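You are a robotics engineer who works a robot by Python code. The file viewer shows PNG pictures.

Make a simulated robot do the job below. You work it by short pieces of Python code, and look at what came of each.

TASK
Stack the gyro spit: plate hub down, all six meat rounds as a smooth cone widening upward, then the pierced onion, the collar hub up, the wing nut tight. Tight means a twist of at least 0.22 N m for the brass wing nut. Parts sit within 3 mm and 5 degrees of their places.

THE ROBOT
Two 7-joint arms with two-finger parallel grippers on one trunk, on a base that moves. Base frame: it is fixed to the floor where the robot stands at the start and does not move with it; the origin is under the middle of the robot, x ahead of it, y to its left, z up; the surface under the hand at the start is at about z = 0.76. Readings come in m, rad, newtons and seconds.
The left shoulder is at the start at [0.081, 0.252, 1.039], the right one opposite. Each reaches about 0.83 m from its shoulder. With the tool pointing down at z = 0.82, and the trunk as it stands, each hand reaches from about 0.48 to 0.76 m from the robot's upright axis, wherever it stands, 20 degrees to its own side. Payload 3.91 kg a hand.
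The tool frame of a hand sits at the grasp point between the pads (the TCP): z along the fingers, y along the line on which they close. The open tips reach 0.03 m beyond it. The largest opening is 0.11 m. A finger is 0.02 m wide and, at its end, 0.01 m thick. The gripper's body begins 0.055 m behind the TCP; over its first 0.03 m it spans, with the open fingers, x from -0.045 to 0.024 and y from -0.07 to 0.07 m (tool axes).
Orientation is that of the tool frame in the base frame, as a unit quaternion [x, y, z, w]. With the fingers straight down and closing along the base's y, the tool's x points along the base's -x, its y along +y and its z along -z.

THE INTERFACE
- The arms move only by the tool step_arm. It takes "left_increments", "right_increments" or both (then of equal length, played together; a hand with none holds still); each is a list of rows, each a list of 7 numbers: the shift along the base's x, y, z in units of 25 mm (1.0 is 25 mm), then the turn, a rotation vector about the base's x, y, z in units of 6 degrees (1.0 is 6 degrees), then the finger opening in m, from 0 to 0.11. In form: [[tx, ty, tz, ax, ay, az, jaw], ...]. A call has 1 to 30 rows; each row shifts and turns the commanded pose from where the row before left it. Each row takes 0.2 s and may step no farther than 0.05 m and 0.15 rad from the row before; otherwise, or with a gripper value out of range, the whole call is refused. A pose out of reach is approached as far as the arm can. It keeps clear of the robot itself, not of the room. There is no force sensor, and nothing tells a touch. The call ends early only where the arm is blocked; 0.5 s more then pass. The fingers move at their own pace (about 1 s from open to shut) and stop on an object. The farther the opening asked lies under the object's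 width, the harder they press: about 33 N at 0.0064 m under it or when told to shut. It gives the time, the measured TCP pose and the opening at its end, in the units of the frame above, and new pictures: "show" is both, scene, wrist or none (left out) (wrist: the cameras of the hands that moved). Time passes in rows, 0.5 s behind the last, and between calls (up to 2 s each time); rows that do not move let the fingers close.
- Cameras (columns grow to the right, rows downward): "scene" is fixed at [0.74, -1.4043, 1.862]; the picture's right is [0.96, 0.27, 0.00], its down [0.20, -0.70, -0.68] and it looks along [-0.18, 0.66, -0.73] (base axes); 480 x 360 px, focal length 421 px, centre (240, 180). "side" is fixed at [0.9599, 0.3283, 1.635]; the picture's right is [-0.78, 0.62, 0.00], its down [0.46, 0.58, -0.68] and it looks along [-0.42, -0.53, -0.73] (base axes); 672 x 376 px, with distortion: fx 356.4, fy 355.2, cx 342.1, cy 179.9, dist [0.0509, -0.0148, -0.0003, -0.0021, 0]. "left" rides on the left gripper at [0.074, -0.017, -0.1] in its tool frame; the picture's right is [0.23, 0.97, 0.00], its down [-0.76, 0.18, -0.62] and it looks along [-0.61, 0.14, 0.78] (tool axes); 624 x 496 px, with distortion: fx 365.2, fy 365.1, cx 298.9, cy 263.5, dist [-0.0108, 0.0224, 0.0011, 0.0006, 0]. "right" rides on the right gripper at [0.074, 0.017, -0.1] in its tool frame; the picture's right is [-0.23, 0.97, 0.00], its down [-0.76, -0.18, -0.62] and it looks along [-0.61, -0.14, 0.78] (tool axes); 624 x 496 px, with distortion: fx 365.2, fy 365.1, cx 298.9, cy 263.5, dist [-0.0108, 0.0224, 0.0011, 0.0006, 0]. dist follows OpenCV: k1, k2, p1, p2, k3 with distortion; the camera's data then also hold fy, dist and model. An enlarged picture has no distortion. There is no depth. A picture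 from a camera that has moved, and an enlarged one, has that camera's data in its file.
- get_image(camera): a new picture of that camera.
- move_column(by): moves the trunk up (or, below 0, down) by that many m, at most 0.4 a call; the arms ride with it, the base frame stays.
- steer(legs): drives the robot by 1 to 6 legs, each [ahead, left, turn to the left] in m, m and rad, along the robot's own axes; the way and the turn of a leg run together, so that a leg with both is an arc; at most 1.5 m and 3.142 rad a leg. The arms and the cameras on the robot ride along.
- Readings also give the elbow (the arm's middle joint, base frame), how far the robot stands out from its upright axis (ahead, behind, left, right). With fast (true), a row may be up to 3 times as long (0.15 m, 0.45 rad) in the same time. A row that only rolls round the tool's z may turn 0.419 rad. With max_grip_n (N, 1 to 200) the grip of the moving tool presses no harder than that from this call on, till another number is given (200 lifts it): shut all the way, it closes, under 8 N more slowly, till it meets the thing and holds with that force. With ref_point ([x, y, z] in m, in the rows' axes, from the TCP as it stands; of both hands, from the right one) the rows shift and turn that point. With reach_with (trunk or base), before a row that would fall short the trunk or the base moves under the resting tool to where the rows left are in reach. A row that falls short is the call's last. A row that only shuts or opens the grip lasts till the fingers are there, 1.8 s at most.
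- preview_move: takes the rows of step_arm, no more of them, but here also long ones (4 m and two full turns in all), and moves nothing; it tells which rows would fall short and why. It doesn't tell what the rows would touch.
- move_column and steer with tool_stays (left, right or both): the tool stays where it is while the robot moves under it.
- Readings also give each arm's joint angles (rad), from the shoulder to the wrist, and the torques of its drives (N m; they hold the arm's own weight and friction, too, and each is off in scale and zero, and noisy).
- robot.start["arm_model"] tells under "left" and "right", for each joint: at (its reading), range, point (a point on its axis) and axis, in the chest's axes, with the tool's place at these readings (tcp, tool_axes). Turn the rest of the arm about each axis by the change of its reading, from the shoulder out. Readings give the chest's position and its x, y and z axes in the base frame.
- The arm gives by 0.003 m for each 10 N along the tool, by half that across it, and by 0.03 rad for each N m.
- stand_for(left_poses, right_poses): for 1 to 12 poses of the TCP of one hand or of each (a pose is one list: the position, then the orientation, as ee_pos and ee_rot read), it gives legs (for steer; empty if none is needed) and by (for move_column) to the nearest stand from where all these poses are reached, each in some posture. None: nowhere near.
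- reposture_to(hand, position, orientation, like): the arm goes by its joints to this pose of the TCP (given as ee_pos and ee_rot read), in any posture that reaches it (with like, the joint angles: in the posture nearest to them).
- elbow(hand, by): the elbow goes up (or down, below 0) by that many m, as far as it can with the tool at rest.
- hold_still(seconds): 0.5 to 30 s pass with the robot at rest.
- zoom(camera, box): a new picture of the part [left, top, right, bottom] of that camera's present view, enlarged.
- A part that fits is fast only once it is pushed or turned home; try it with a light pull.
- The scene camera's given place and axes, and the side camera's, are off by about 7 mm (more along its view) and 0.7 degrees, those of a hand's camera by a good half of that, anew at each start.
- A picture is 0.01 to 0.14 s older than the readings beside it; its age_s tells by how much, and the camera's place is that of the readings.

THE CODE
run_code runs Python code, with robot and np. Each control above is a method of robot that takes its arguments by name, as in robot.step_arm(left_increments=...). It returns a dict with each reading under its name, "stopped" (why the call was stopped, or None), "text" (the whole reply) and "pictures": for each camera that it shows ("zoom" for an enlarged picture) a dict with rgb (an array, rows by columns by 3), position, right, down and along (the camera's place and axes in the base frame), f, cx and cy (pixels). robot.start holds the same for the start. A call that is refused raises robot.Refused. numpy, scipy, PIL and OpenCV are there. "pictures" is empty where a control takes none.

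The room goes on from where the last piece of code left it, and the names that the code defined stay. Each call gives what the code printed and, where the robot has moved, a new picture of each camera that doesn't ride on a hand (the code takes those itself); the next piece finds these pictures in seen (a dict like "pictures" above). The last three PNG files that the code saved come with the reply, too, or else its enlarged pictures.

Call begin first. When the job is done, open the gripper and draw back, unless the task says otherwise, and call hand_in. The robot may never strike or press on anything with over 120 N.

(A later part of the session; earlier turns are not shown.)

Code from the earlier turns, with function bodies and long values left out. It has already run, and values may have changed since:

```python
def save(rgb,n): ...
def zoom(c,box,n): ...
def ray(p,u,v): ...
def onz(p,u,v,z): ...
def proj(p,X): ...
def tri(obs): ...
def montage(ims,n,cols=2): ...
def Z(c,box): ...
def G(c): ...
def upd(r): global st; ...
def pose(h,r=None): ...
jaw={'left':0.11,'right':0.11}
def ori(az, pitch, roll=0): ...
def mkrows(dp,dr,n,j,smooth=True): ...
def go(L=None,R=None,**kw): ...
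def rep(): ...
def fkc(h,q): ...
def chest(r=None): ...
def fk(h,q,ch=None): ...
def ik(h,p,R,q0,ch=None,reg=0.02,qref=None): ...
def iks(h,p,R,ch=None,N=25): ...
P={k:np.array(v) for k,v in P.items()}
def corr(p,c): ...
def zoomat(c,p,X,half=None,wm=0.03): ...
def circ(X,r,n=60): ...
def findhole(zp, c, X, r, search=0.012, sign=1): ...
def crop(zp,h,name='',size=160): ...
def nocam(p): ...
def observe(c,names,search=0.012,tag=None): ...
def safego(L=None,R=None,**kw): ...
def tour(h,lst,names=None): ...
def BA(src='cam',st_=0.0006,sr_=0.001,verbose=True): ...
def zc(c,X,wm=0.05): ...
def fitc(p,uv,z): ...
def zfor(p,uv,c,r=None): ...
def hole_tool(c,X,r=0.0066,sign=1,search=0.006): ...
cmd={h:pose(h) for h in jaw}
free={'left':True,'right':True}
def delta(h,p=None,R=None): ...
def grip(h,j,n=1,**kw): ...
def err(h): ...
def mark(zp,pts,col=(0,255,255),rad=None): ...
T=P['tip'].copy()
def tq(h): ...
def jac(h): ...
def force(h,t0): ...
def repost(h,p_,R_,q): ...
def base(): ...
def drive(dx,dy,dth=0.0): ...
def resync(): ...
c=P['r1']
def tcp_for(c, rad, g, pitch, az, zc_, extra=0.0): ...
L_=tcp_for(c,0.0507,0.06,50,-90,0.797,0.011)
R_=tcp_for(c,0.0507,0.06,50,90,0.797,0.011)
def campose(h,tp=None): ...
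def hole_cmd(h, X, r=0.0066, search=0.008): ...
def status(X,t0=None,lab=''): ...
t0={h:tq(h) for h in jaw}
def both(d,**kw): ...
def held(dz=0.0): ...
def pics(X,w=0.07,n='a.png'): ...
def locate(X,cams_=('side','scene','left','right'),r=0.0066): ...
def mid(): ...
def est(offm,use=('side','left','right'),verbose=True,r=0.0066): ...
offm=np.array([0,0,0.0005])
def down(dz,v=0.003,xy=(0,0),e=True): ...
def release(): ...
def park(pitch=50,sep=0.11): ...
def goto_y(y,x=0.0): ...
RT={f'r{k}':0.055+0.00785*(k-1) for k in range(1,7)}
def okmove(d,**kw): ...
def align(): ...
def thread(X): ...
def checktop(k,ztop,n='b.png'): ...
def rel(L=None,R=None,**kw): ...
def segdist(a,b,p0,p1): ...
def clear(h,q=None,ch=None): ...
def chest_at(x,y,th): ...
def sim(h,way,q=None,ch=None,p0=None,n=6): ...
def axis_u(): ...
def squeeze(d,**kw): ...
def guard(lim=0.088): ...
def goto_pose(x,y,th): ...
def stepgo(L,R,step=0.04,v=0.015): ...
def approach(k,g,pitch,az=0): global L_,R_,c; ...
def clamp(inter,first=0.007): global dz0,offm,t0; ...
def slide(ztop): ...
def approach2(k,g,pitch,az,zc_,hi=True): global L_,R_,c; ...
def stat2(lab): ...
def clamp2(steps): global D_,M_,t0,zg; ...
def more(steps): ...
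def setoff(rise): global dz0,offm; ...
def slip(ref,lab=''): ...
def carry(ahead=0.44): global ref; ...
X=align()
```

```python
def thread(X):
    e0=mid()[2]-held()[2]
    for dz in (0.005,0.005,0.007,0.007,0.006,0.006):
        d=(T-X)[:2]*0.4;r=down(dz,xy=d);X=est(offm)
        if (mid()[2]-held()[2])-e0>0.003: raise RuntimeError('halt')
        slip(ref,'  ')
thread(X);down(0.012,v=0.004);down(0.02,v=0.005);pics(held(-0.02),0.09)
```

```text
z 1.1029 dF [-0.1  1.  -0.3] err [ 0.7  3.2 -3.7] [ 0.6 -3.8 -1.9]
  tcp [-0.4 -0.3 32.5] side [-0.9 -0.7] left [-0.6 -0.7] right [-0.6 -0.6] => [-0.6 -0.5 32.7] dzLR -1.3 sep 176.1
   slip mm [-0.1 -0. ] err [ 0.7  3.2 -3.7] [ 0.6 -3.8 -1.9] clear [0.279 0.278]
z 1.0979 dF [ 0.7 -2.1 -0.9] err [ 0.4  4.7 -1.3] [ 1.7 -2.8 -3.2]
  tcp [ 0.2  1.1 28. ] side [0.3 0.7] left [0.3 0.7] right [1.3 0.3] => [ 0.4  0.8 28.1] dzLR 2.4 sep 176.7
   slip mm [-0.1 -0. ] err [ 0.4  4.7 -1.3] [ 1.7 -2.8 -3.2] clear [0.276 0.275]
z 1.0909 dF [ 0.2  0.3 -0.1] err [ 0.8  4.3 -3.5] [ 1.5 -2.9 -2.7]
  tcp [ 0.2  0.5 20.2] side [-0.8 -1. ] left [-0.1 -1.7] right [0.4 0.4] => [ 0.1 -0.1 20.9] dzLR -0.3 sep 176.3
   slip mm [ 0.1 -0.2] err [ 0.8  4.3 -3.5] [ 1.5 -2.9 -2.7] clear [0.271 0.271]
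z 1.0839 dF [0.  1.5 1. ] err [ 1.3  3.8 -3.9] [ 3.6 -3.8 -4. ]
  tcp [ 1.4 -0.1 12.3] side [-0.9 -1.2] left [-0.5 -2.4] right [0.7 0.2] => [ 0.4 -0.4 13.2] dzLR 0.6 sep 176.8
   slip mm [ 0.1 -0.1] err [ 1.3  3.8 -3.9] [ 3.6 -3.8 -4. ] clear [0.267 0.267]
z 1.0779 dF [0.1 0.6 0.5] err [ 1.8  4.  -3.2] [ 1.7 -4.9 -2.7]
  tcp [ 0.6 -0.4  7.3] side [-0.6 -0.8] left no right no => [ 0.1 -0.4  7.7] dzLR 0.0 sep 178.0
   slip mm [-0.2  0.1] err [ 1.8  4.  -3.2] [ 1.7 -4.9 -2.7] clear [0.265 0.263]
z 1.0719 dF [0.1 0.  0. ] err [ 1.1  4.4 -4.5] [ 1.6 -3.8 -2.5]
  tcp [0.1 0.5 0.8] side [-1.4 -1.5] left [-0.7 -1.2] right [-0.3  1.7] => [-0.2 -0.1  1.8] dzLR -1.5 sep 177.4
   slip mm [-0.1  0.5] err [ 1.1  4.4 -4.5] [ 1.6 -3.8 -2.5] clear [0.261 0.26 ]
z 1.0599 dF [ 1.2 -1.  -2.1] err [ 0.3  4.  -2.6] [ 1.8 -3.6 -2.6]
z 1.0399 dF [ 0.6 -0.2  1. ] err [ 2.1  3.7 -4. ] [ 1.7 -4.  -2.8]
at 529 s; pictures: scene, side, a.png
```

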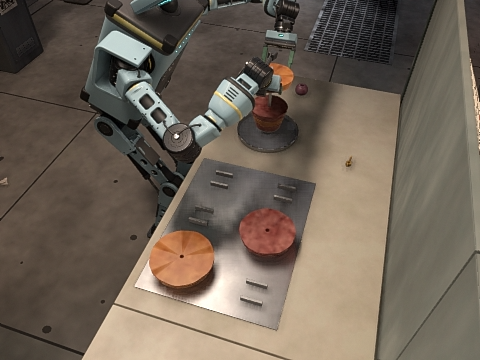

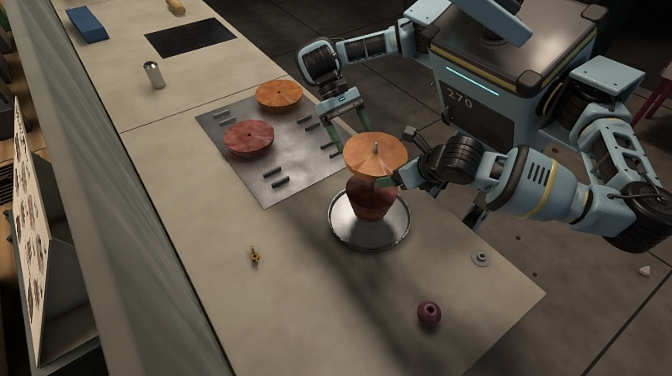

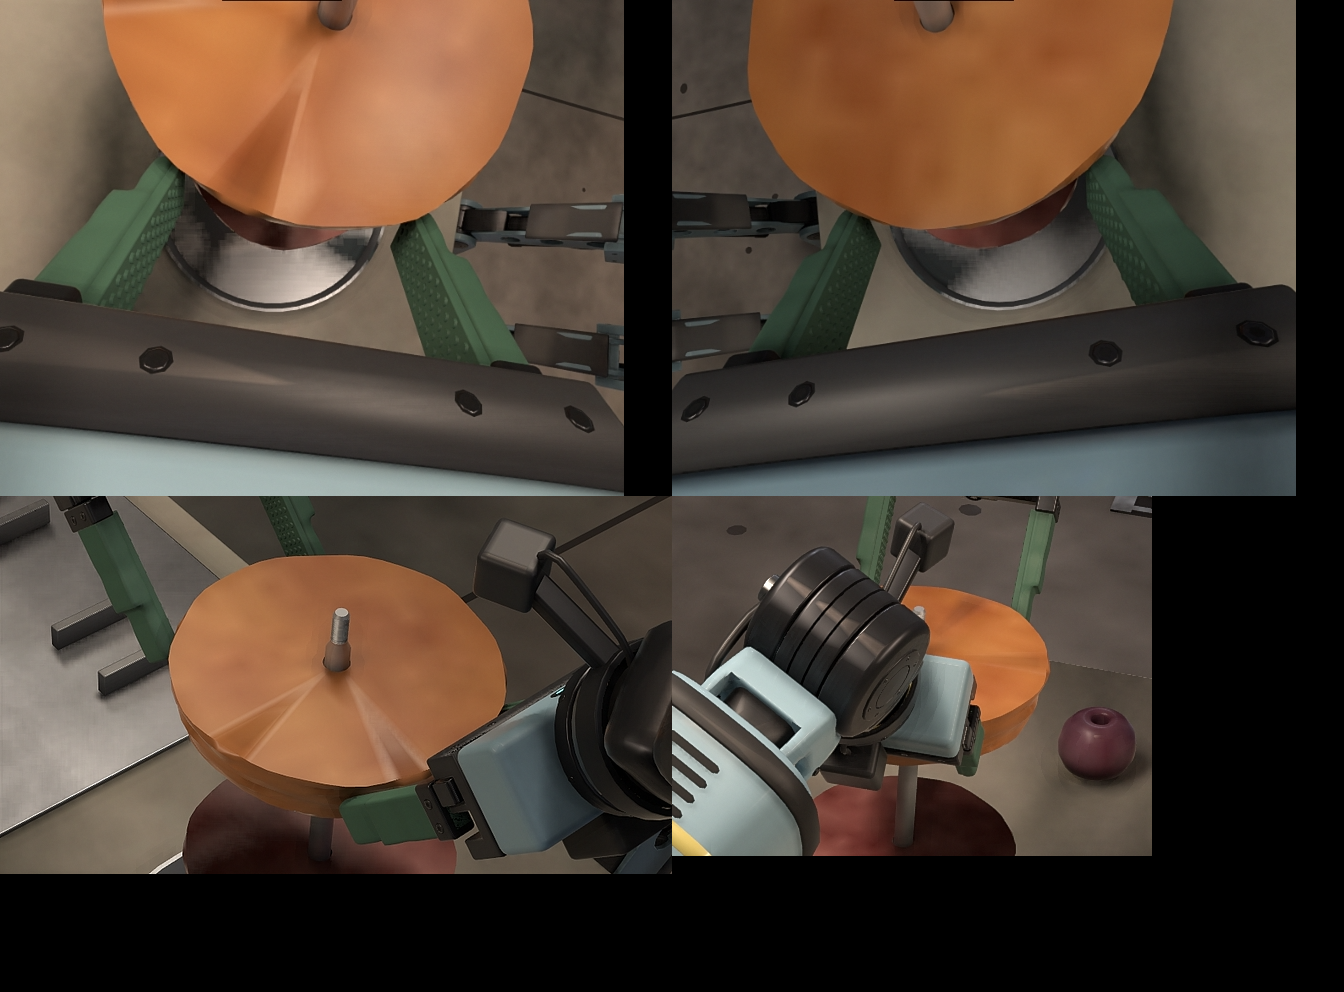

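```python
slide(0.9284);pics(held(-0.02),0.1)
```

```text
z 1.0279 dF [ 0.  -0.1  0.2] err [ 1.2  3.4 -3.3] [ 1.3 -4.2 -1. ]
z 1.0079 dF [ 0.9  0.5 -0.1] err [ 1.1  3.6 -4.5] [ 1.3 -4.5 -1.5]
z 0.9629 dF [ 2.4  0.1 -0.7] err [ 0.3  2.9 -2.9] [ 0.6 -3.2 -2.9]
z 0.9443 dF [ 0.  -1.1  0.1] err [ 0.9  3.7 -3.7] [ 2.2 -4.3 -3.3]
z 0.9403 dF [ 0.5 -0.1 -0.2] err [ 1.9  4.7 -2. ] [ 2.5 -3.3 -3.7]
   cum [ 0.5 -0.1 -0.2] top [ 0.5024 -0.1264  0.9354]
z 0.9373 dF [ 0.1 -1.2 -0.9] err [ 0.4  3.6 -3.6] [ 0.9 -3.6 -4.7]
   cum [ 0.7 -1.2 -1.2] top [ 0.5008 -0.1271  0.9312]
z 0.9353 dF [-0.7  0.6  0.9] err [ 0.7  3.9 -3.2] [ 0.7 -4.1 -4.4]
   cum [ 0.  -0.7 -0.3] top [ 0.5008 -0.1272  0.9295]
z 0.9333 dF [-0.2  0.2  1.3] err [ 2.   2.3 -2.8] [ 0.9 -4.7 -3. ]
   cum [-0.1 -0.4  1. ] top [ 0.5016 -0.1283  0.9284]
z 0.9313 dF [ 1.5  0.9 -0.4] err [ 0.4  2.6 -3.1] [ 1.1 -2.9 -4.4]
   cum [1.3 0.5 0.8] top [ 0.5009 -0.1272  0.9255]
at 539 s; pictures: scene, side, a.png
```

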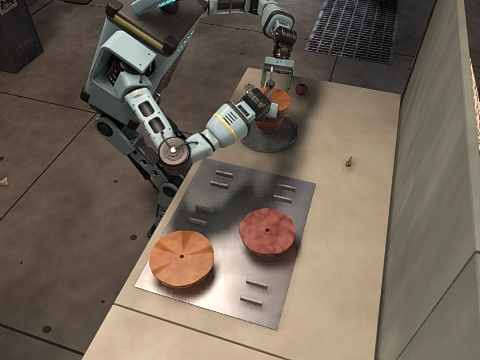

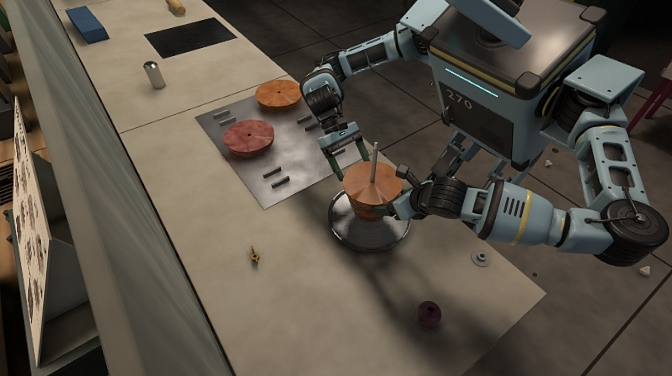

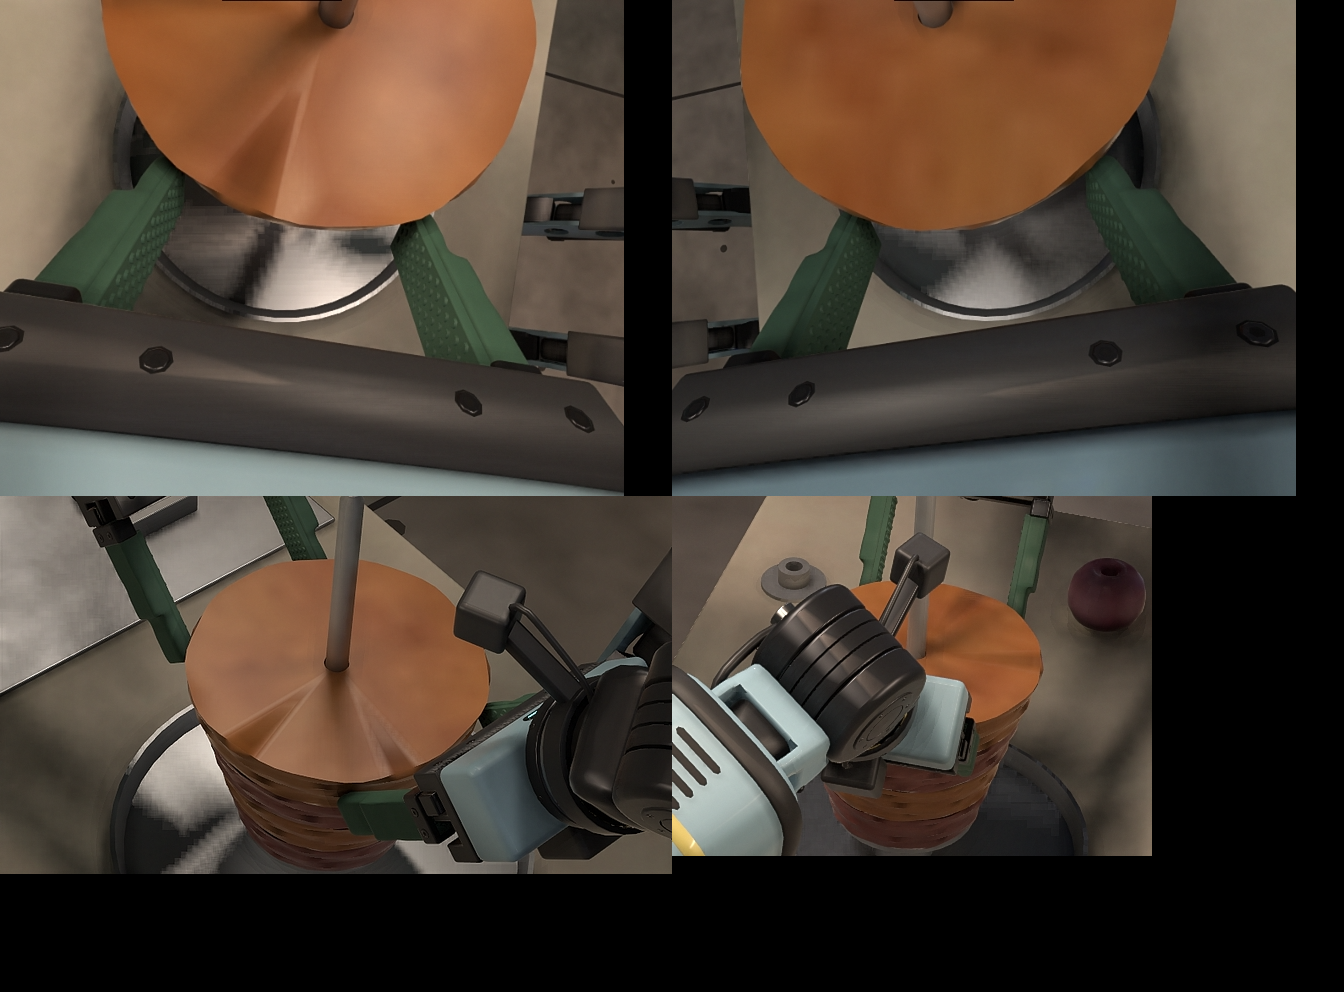

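```python
release();park(40,0.13);checktop('r4',0.9284)
goto_pose(0.02,-0.74,0.17);print(guard())
approach2('r5',0.10,37,10,0.802);rep();pics(c,0.12)
```

```text
base [ 0.0214 -0.7347 -0.004 ] (array([-0.9, -0.9, -0.5]), array([-0.08,  0.1 , -0.21])) (array([0.9, 0.9, 0.4]), array([-0.19, -0.14,  0.21]))
base [ 0.0215 -0.7327  0.164 ] (array([ 0. , -0.2, -1.2]), array([-0.11,  0.15, -0.16])) (array([-0. ,  0.2, -0.4]), array([-0.04, -0.23,  0.16]))
[0.299 0.841]
clear [0.203 0.781]
clear [0.211 0.783]
left [ 0.2  0.1 -0.1] 1.0
right [ 1.8 -1.  -0.1] 1.0
clear [0.217 0.783]
(array([ 0.8, -0.5, -0.3]), array([-0.12, -0.11,  0.25])) (array([-0.4,  0.2, -0.6]), array([ 0.07,  0.1 , -0.05]))
left [ 0.5997 -0.5315  0.8117] z [ 0.144 -0.787 -0.599] x [ 0.106 -0.59   0.8  ] gap 0.0997 q [1.609, 0.56, -1.33, 1.175, -1.023, 0.988, -1.319] tq [21.8, 2.94, 10.21, 0.53, 0.62, -0.07, 0.06] el [0.2904, -0.2806, 0.9842]
right [ 0.6357 -0.7433  0.8113] z [-0.139  0.788 -0.6  ] x [-0.102  0.592  0.8  ] gap 0.1 q [1.405, 0.463, -0.894, 1.148, -1.374, 1.222, -1.257] tq [17.04, 0.76, 6.12, 4.18, 0.51, -0.26, -0.01] el [0.3998, -1.0549, 0.9361]
t 573.3 base [0.0215, -0.7326, 0.164] chest [0.0705, -0.7274, 1.1227] [0.671, 0.299, 0.479, 0.46]
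at 573 s; pictures: scene, side, b.png, a.png
```

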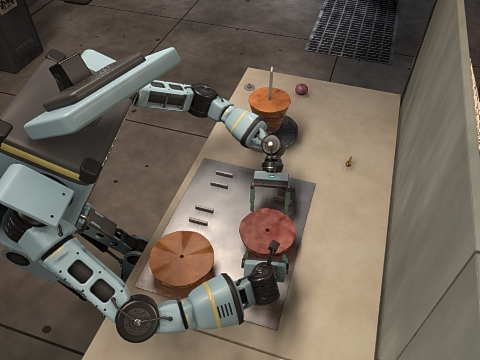

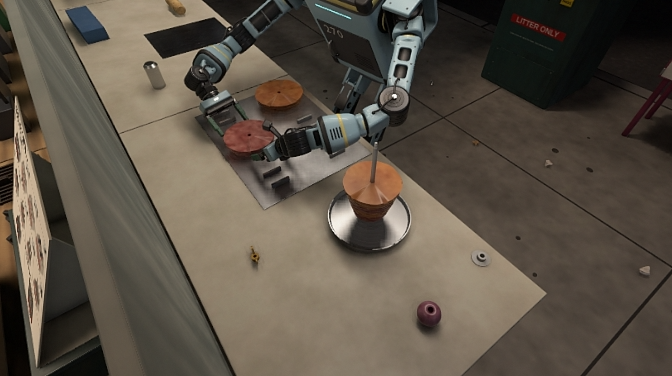

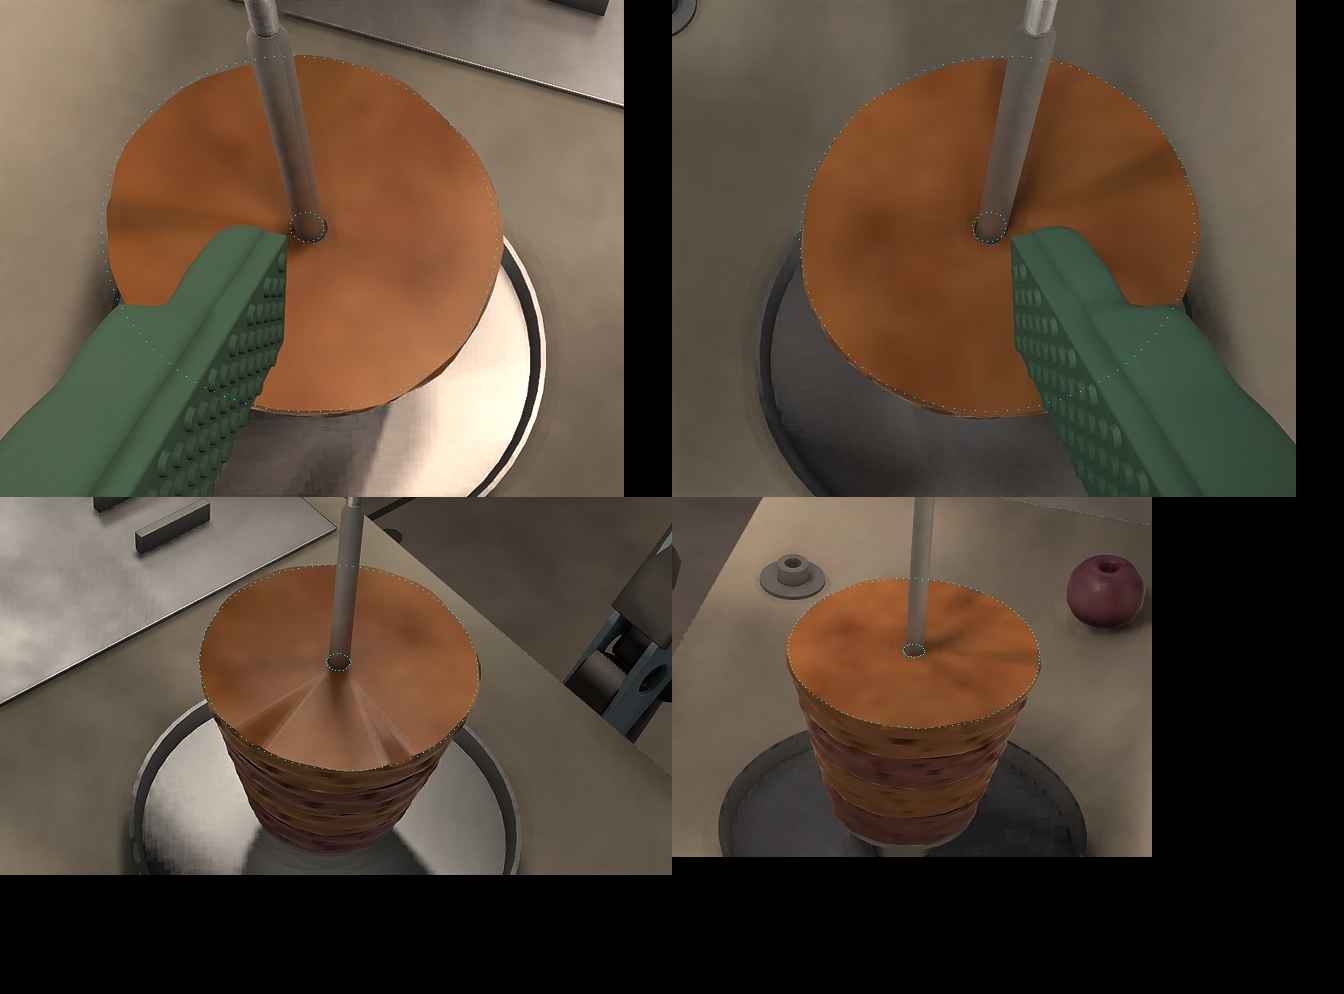

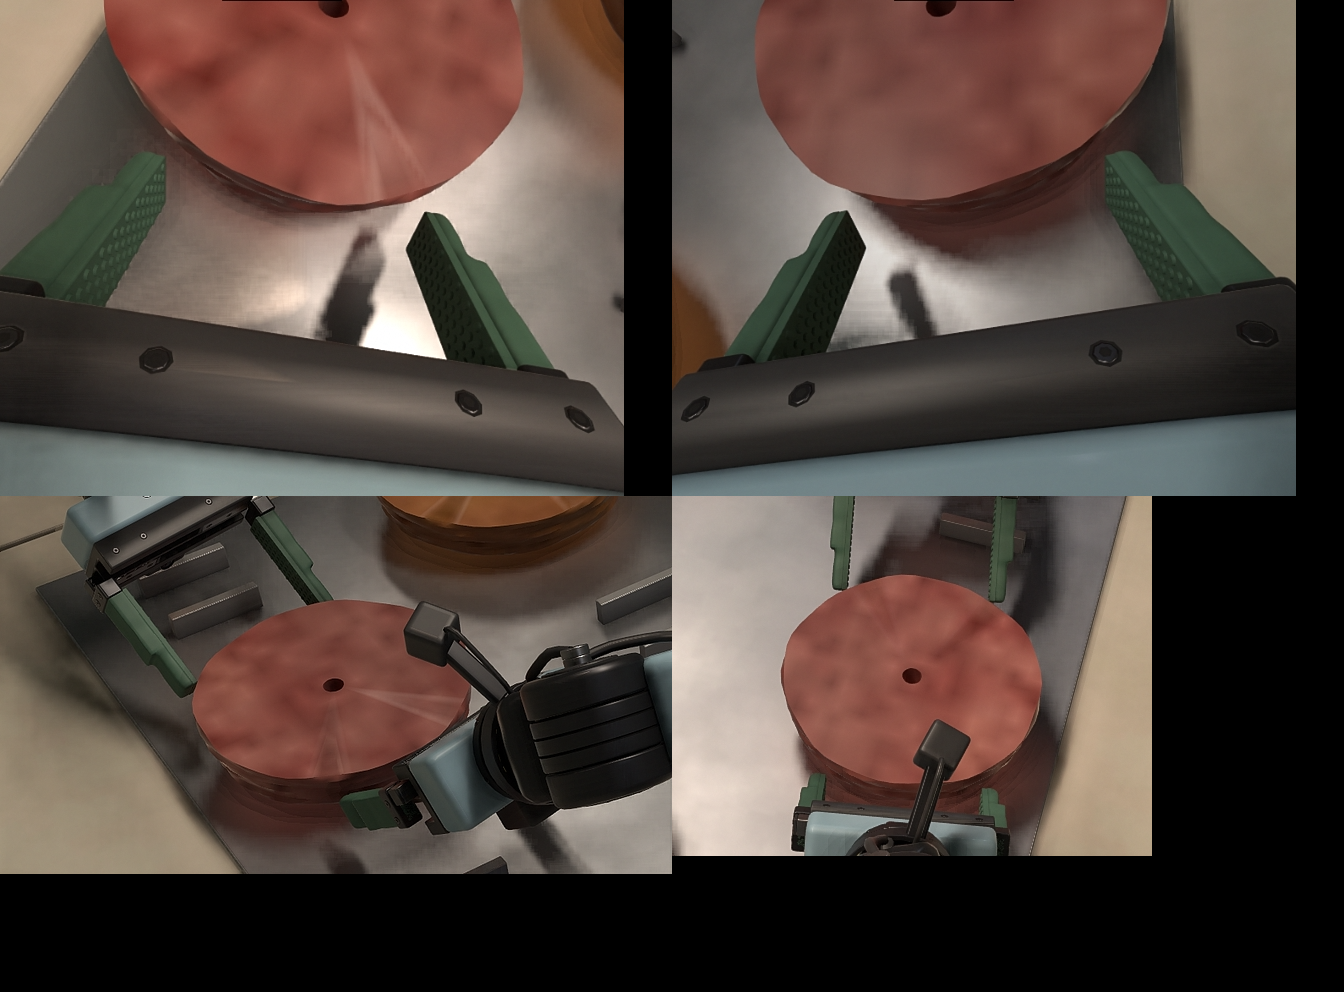

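```python
clamp2([0.004,0.002,0.002,0.0015,0.001]);pics(c,0.11)
```

```text
4 | l d 99.8 r 13.01 inl 1.00 Fu 0.0 Fz -0.0 eu -0.8 ez 0.6 | r d 99.0 r 13.17 inl 1.00 Fu 0.0 Fz -0.0 eu 0.0 ez 1.4
0.0 | l d 97.9 r 13.14 inl 1.00 Fu 2.5 Fz 0.0 eu 2.4 ez 0.1 | r d 97.4 r 13.14 inl 1.00 Fu -1.8 Fz -0.4 eu -1.5 ez -0.0
-2.0 | l d 96.2 r 13.01 inl 1.00 Fu 4.0 Fz -0.1 eu 1.1 ez -0.8 | r d 96.1 r 13.20 inl 1.00 Fu -3.8 Fz -0.5 eu -1.5 ez 0.9
-4.0 | l d 97.0 r 13.09 inl 1.00 Fu 7.0 Fz -0.6 eu 3.6 ez -0.8 | r d 97.2 r 13.11 inl 1.00 Fu -5.5 Fz -2.1 eu -3.1 ez -0.3
-5.5 | l d 97.4 r 13.13 inl 1.00 Fu 8.1 Fz -2.1 eu 3.9 ez -0.7 | r d 97.8 r 13.26 inl 1.00 Fu -7.8 Fz -3.6 eu -4.1 ez -0.8
-6.5 | l d 98.0 r 13.11 inl 1.00 Fu 10.7 Fz -1.3 eu 5.1 ez -1.8 | r d 97.7 r 13.26 inl 1.00 Fu -8.9 Fz -3.3 eu -6.0 ez -1.1
at 579 s; pictures: scene, side, a.png
```

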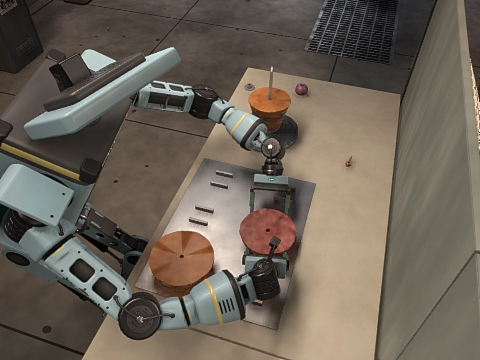

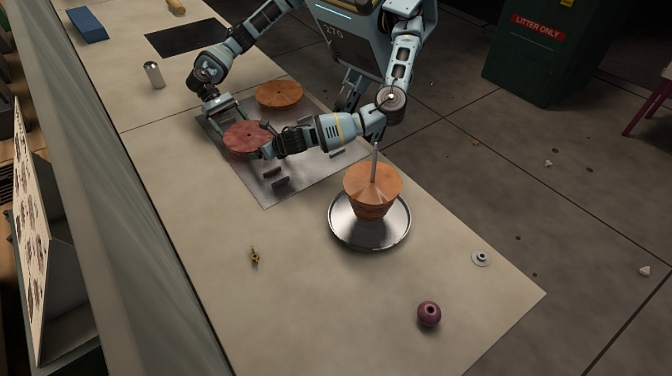

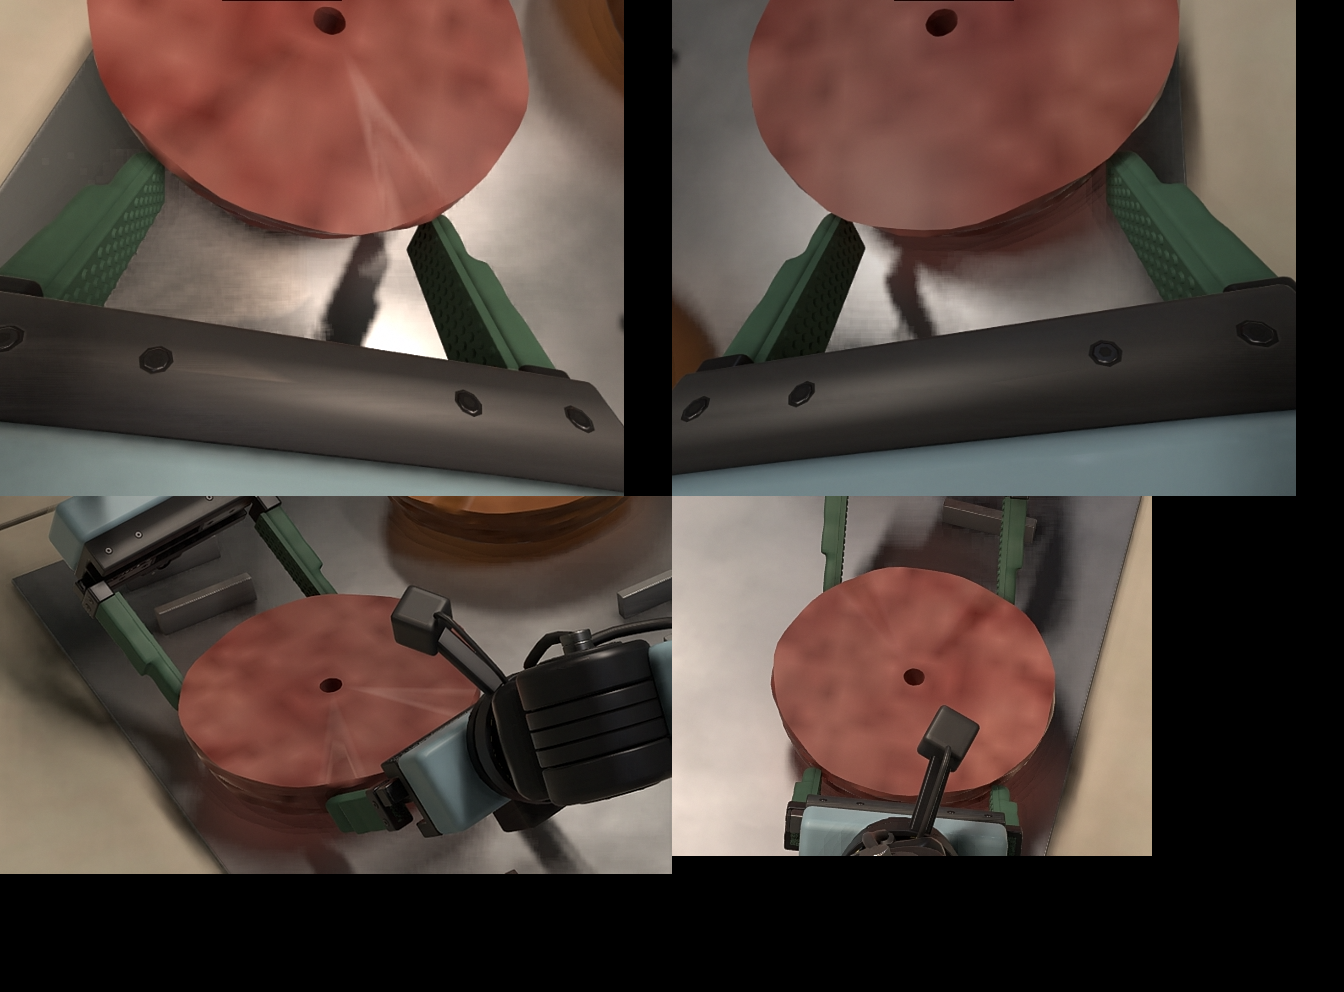

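```python
more([0.001,0.001])
for dz in (0.004,0.008):
    both([0,0,dz],v=0.002);stat2('up')
o=locate(held(0.003),('side','scene'));print(o.get('fixed',np.zeros(3))-mid())
pics(held(),0.11)
```

```text
+1.0 | l d 98.6 r 13.13 inl 1.00 Fu 11.6 Fz -3.4 eu 5.8 ez -1.3 | r d 97.9 r 13.15 inl 1.00 Fu -10.5 Fz -3.4 eu -6.7 ez -1.1
+1.0 | l d 98.4 r 13.12 inl 1.00 Fu 12.4 Fz -3.9 eu 7.0 ez -1.0 | r d 98.2 r 13.24 inl 1.00 Fu -12.0 Fz -3.5 eu -7.3 ez -2.6
up | l d 99.4 r 13.21 inl 1.00 Fu 12.8 Fz -4.0 eu 6.1 ez -3.4 | r d 97.9 r 13.07 inl 1.00 Fu -11.6 Fz -4.3 eu -6.3 ez -2.1
up | l d 98.7 r 13.11 inl 1.00 Fu 14.4 Fz -3.5 eu 7.3 ez -0.9 | r d 99.0 r 13.24 inl 1.00 Fu -11.7 Fz -4.7 eu -6.2 ez -2.5
   side 0.93 12.67 [ 0.6194 -0.6355  0.827 ]
   scene 1.0 12.86 [ 0.619 -0.638  0.827]
   fixed [ 0.6189 -0.637   0.8257] d to tip mm [ 117.5 -509.8 -240. ] [0. 0.]
   all [ 0.6189 -0.637   0.8257] d to tip mm [ 117.5 -509.8 -240. ] [0. 0.]
[-0.     -0.0006  0.0034]
at 583 s; pictures: scene, side, a.png
```

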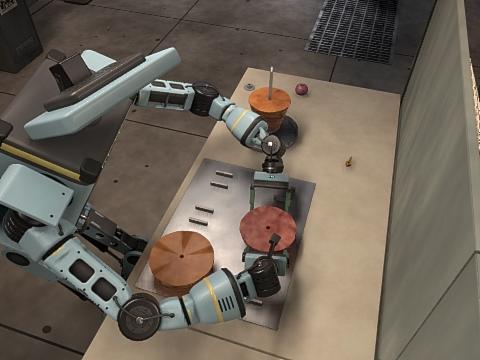

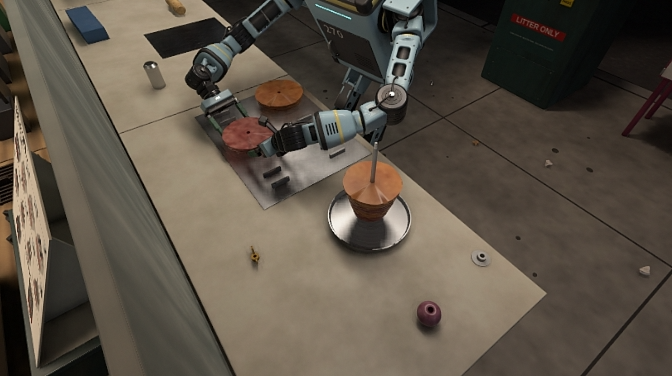

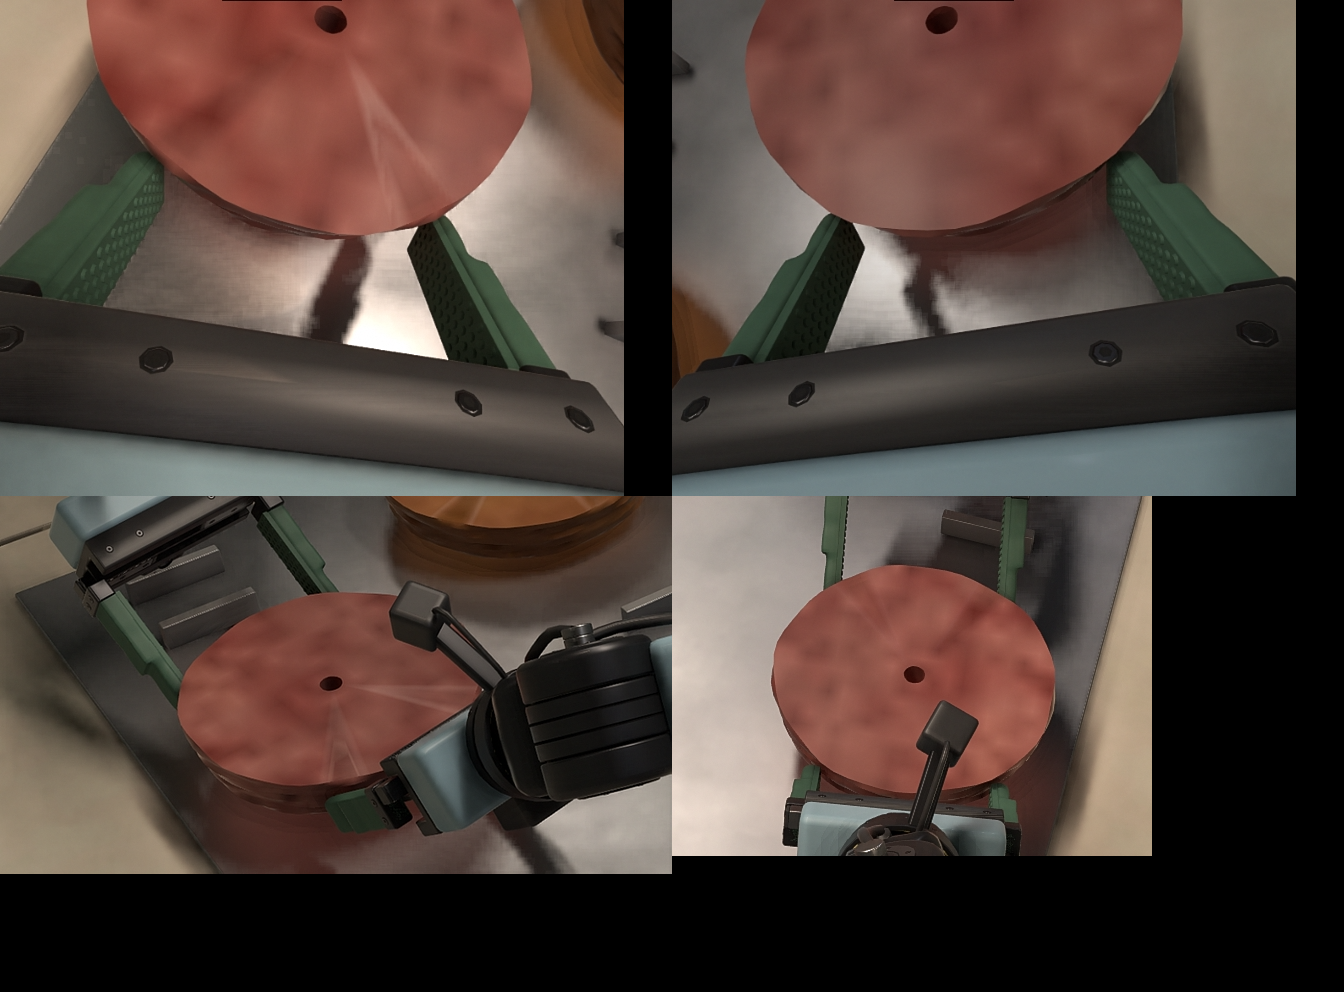

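```python
def slipfb(lab):
    o=slip(None)-ref;print(lab,'slip mm',(o*1000).round(1),'err',err('left')[0],err('right')[0],'clear',guard())
    m=np.nanmean(o)
    if np.isnan(m) or abs(m)>0.005: raise RuntimeError('slip')
    global last
    if m-last>0.0008: squeeze(-0.0007,n=3);print('   eased')
    if m-last<-0.0008: squeeze(0.0007,n=3);print('   tightened')
    last=m
def carry(ahead=0.45,ease=0.0):
    global ref,last,offm
    ref=slip(None);last=0;b=base();goal=np.array([b[0]+ahead*np.cos(b[2]),b[1]+ahead*np.sin(b[2]),1.127-offm[2]])
    okmove([0,0,0.04],v=0.008);slipfb('a')
    for k in (1/4,1/3,1/2,1):
        okmove((goal-held())*k,v=0.01)
        if ease and k<0.6: squeeze(-ease/3,n=2)
        slipfb('b')
    if abs(b[2])>0.1: drive(0,0,-b[2]);slipfb('turn')
    goto_y(base()[1]+T[1]-held()[1],0.005);slipfb('d')
    d=T-mid();d[2]=0;okmove(d,v=0.01);slipfb('e')
    offm=offm+[0,0,last/0.85];ref=slip(None)
setoff(0);offm=np.array([0,0,0.0038]);carry(ease=0.0012);X=align();pics(held(-0.02),0.1)
```

```text
[0.     0.     0.0018] -0.00043999999999995155
a slip mm [1.5 1.9] err [ 0.6  6.7 -1.5] [ 1.5 -5.4 -2.6] clear [0.218 0.767]
   eased
b slip mm [2.  1.5] err [ 1.8  6.4 -2.7] [ 2.6 -5.4 -1. ] clear [0.216 0.767]
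b slip mm [2.1 1.9] err [ 1.4  5.3 -2.2] [ 2.3 -3.5 -2.6] clear [0.223 0.768]
b slip mm [2.4 3. ] err [ 0.7  4.2 -0.8] [ 2.4 -3.7 -0.8] clear [0.244 0.776]
b slip mm [2.  2.4] err [ 3.1  4.2 -1.5] [ 2.6 -4.4 -1.2] clear [0.271 0.793]
base [ 0.0199 -0.7339  0.003 ] (array([ 0.1,  3.9, -0.4]), array([0.56, 0.09, 0.13])) (array([-0.1, -3.9, -1.3]), array([-0.65,  0.16, -0.13]))
turn slip mm [2.1 2.3] err [ 0.1  3.9 -0.4] [-0.1 -3.9 -1.3] clear [0.228 0.87 ]
base [ 0.0017 -0.1366 -0.    ] (array([0.2, 3.3, 0.2]), array([0.59, 0.06, 0.18])) (array([-0.2, -3.3,  0.2]), array([-0.58,  0.16, -0.18]))
d slip mm [2.2 2.7] err [0.2 3.3 0.2] [-0.2 -3.3  0.2] clear [0.297 0.309]
e slip mm [3.  3.1] err [-0.6  3.7 -0.2] [ 0.6 -1.7 -1.3] clear [0.301 0.298]
  tcp [-0.   1.  64.2] side [0.1 1. ] left [-0.8  1.9] right [ 0.9 -1. ] => [-0.1  0.8 63.9] dzLR 1.1 sep 185.9
  tcp [-1.8  0.9 48.4] side [-0.1  1.1] left [-0.7  3.2] right [-0.1  0.3] => [-0.9  0.8 47.9] dzLR 0.3 sep 187.2
  tcp [-0.   0.4 41. ] side [ 0.3 -0.9] left [ 0.6 -0.1] right [ 1.8 -1.8] => [ 0.5 -0.4 41.1] dzLR 1.6 sep 188.8
  tcp [ 0.9 -0.1 37.5] side [1.1 0.7] right [ 0.9 -1.3] => [ 0.7  0.1 37.1] dzLR -2.2 sep 188.8
at 624 s; pictures: scene, side, a.png
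```

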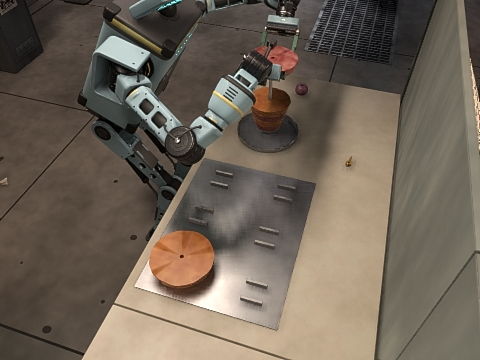

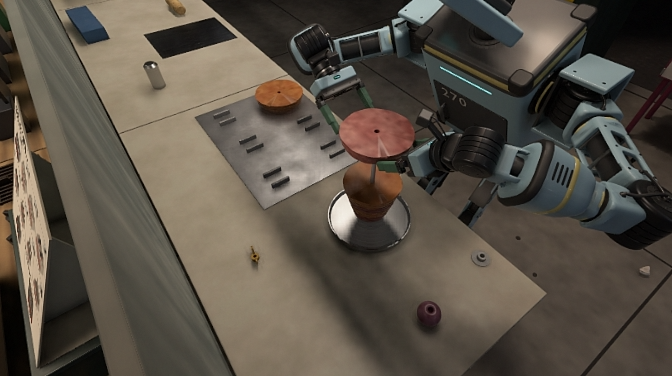

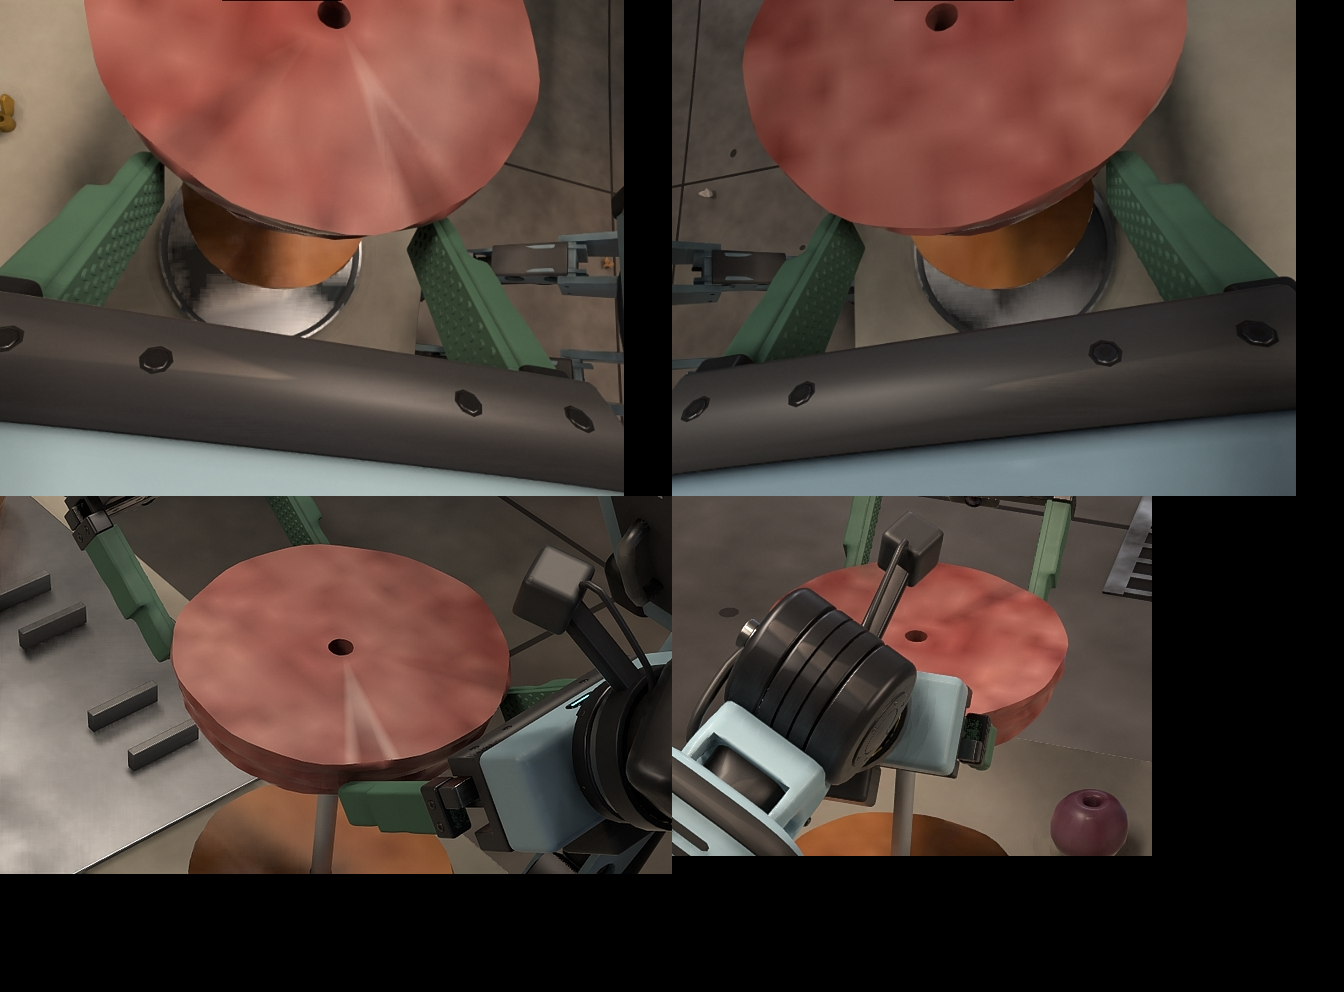

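```python
_est=est
def est(offm,use=('side','scene','left','right'),**kw): return _est(offm,use,**kw)
X=est(offm)
def thread(X):
    e0=mid()[2]-held()[2]
    for dz in (0.005,0.005,0.007,0.007,0.006,0.006):
        d=(T-X)[:2]*0.4;r=down(dz,xy=d);X=est(offm)
        if (mid()[2]-held()[2])-e0>0.003: raise RuntimeError('halt')
        if X[2]-(mid()[2]+offm[2])>0.003: raise RuntimeError('round held back')
thread(X);down(0.012,v=0.004);pics(held(-0.02),0.1)
```

```text
tcp [ 0.9 -0.1 37.5] side [1.1 0.7] scene [ 1.4 -2. ] right [ 0.9 -1.3] => [ 0.8 -0.1 36.8] dzLR -2.2 sep 188.8
z 1.0914 dF [-1.2 -0.3  0.9] err [ 1.3  4.9 -0.2] [-0.9 -4.6 -0.1]
  tcp [ 0.2 -0.7 33. ] side [1.5 0.9] scene [ 1.6 -1.7] left [0.2 1.5] right [ 2.2 -2.1] => [ 0.9 -0.1 32.2] dzLR -2.1 sep 190.1
z 1.0864 dF [ 0.8  0.6 -0.8] err [0.2 5.1 0.1] [-0.2 -3.4  0.4]
  tcp [-0.4  0.1 28.4] side [1.5 1.3] scene [ 1.5 -2.9] right [ 1.  -1.5] => [ 0.5  0.  27.2] dzLR -2.3 sep 189.0
z 1.0794 dF [ 0.4  0.5 -0.3] err [ 1.5  3.4 -0.2] [ 0.5 -2.7 -1.8]
  tcp [ 0.4 -0.4 20.1] side [0.5 0.7] scene [ 0.9 -1.1] left [-0.1  1.2] right [ 0.5 -1. ] => [ 0.4  0.1 19.6] dzLR -0.4 sep 186.6
z 1.0724 dF [0.2 0.7 0.5] err [1.1 5.8 0.1] [ 0.5 -2.9 -0.4]
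  tcp [ 0.1  0.6 14. ] side [0.7 0.9] scene [ 1.1 -1.4] left [-0.1  1.4] right [ 1.6 -2.1] => [ 0.4  0.3 13.2] dzLR -1.5 sep 189.3
z 1.0664 dF [-0.2 -1.3  0. ] err [ 1.9  5.  -1.7] [ 0.4 -3.2 -1.1]
  tcp [ 0.2 -0.1  6.7] side [-0.3  0.4] scene [0.3 0.3] left no right [ 0.9 -0.8] => [0.1 0.3 6.7] dzLR -2.6 sep 188.7
z 1.0604 dF [-0.2 -0.4  0.4] err [ 2.5  5.1 -1.4] [-0.5 -2.2 -0.6]
  tcp [0.  0.4 1.1] side [-0.4 -0.1] scene no left [0.4 0.8] right [-0.1  0.8] => [-0.   0.3  1.4] dzLR -2.8 sep 187.8
z 1.0484 dF [1.2 0.6 0.2] err [ 1.   4.1 -0.4] [ 1.  -1.5 -1.5]
at 633 s; pictures: scene, side, a.png
```

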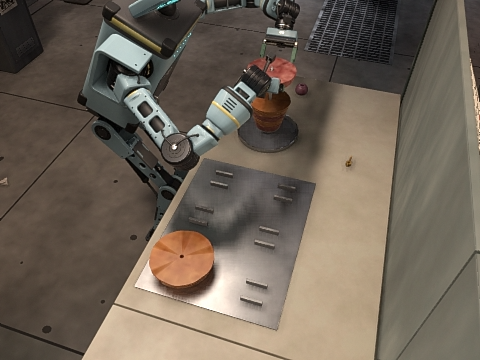

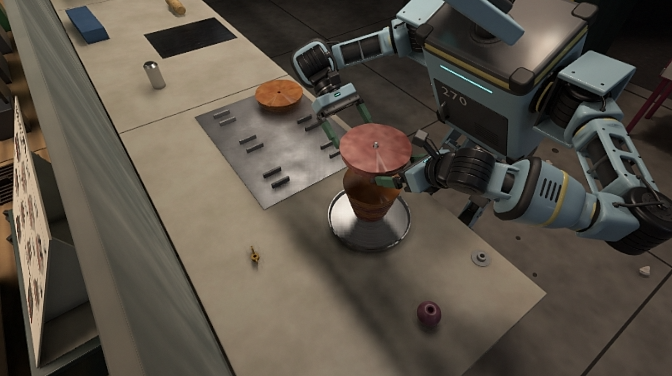

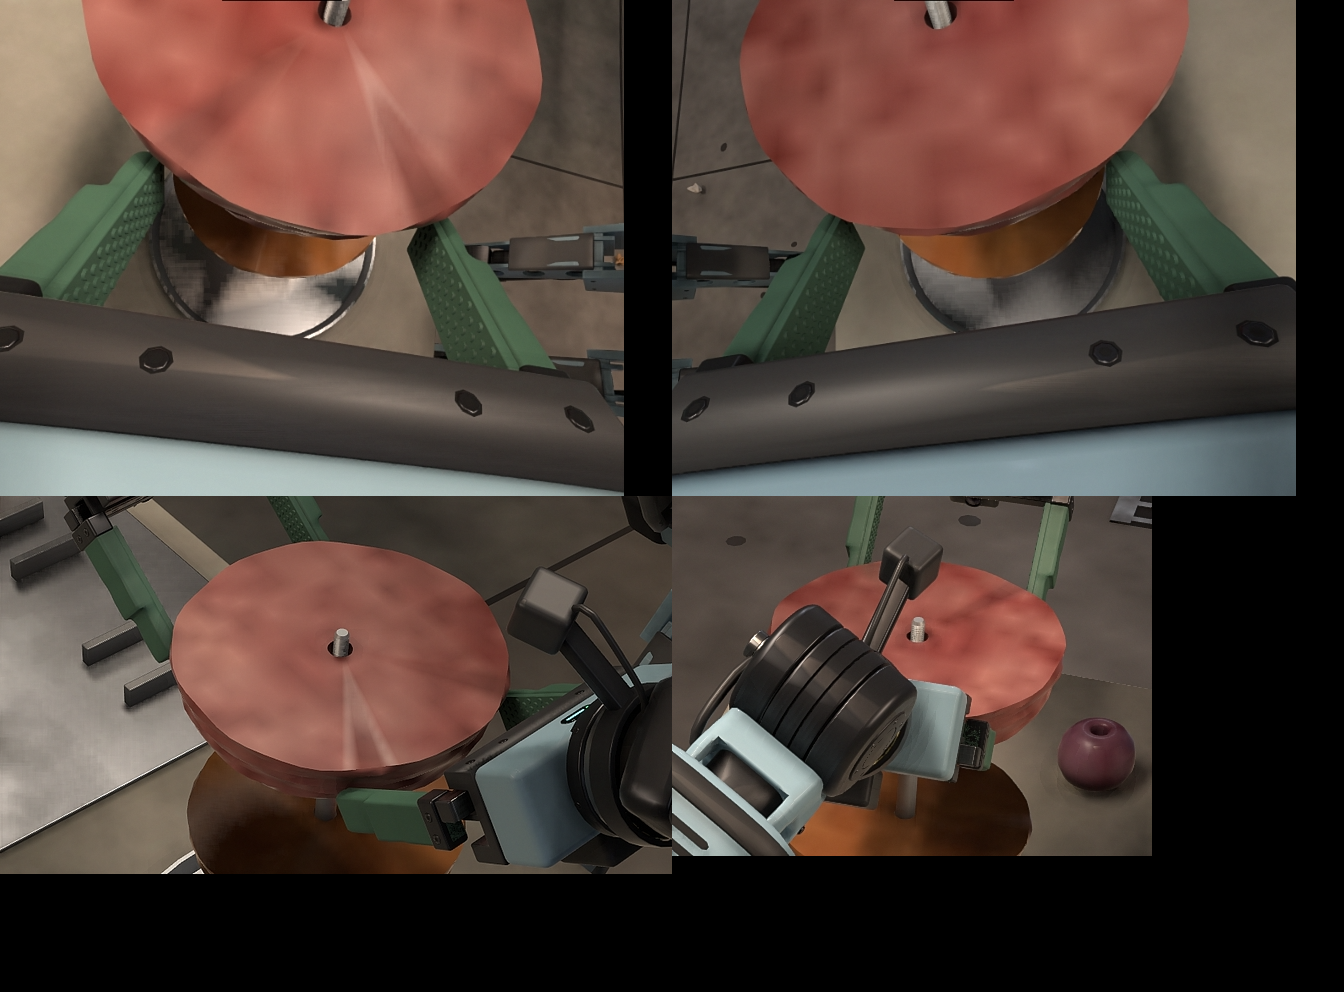

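```python
slide(0.9584);pics(held(-0.02),0.11)
```

```text
z 1.0364 dF [0.7 2.2 0.1] err [0.8 5.9 0. ] [-0.3 -3.7 -1.8]
z 1.0164 dF [ 0.1 -2.7 -0.7] err [0.6 5.2 0.9] [ 0.3 -3.4 -1.6]
z 0.9714 dF [ 3.4 -0.6 -1. ] err [-0.2  6.4 -1.8] [ 0.8 -2.1 -2.6]
z 0.9642 dF [0.6 0.8 0.1] err [ 0.4  5.  -2.2] [ 1.4 -3.1 -0.5]
z 0.9602 dF [ 0.2 -2.1 -0.4] err [ 1.4  5.  -0.3] [-0.  -1.2 -2.1]
   cum [ 0.2 -2.1 -0.4] top [ 0.5012 -0.1264  0.9664]
z 0.9572 dF [-0.4  3.5  0. ] err [ 1.3  5.6 -0.1] [ 0.6 -1.7 -0.9]
   cum [-0.2  1.3 -0.4] top [ 0.5014 -0.1264  0.9641]
z 0.9552 dF [-0.2 -3.1  0.7] err [ 0.7  6.3 -0.6] [ 0.4 -3.2 -1.4]
   cum [-0.4 -1.8  0.4] top [ 0.501  -0.1268  0.9616]
z 0.9532 dF [0.1 1.1 0.8] err [0.9 5.7 0.7] [ 1.2 -3.1 -1.1]
   cum [-0.2 -0.7  1.2] top [ 0.5015 -0.127   0.9604]
z 0.9512 dF [ 0.5 -0.6  1.3] err [ 0.3  4.7 -0.5] [ 1.1 -1.3 -1.2]
   cum [ 0.2 -1.2  2.5] top [ 0.5012 -0.1267  0.9577]
at 643 s; pictures: scene, side, a.png
```

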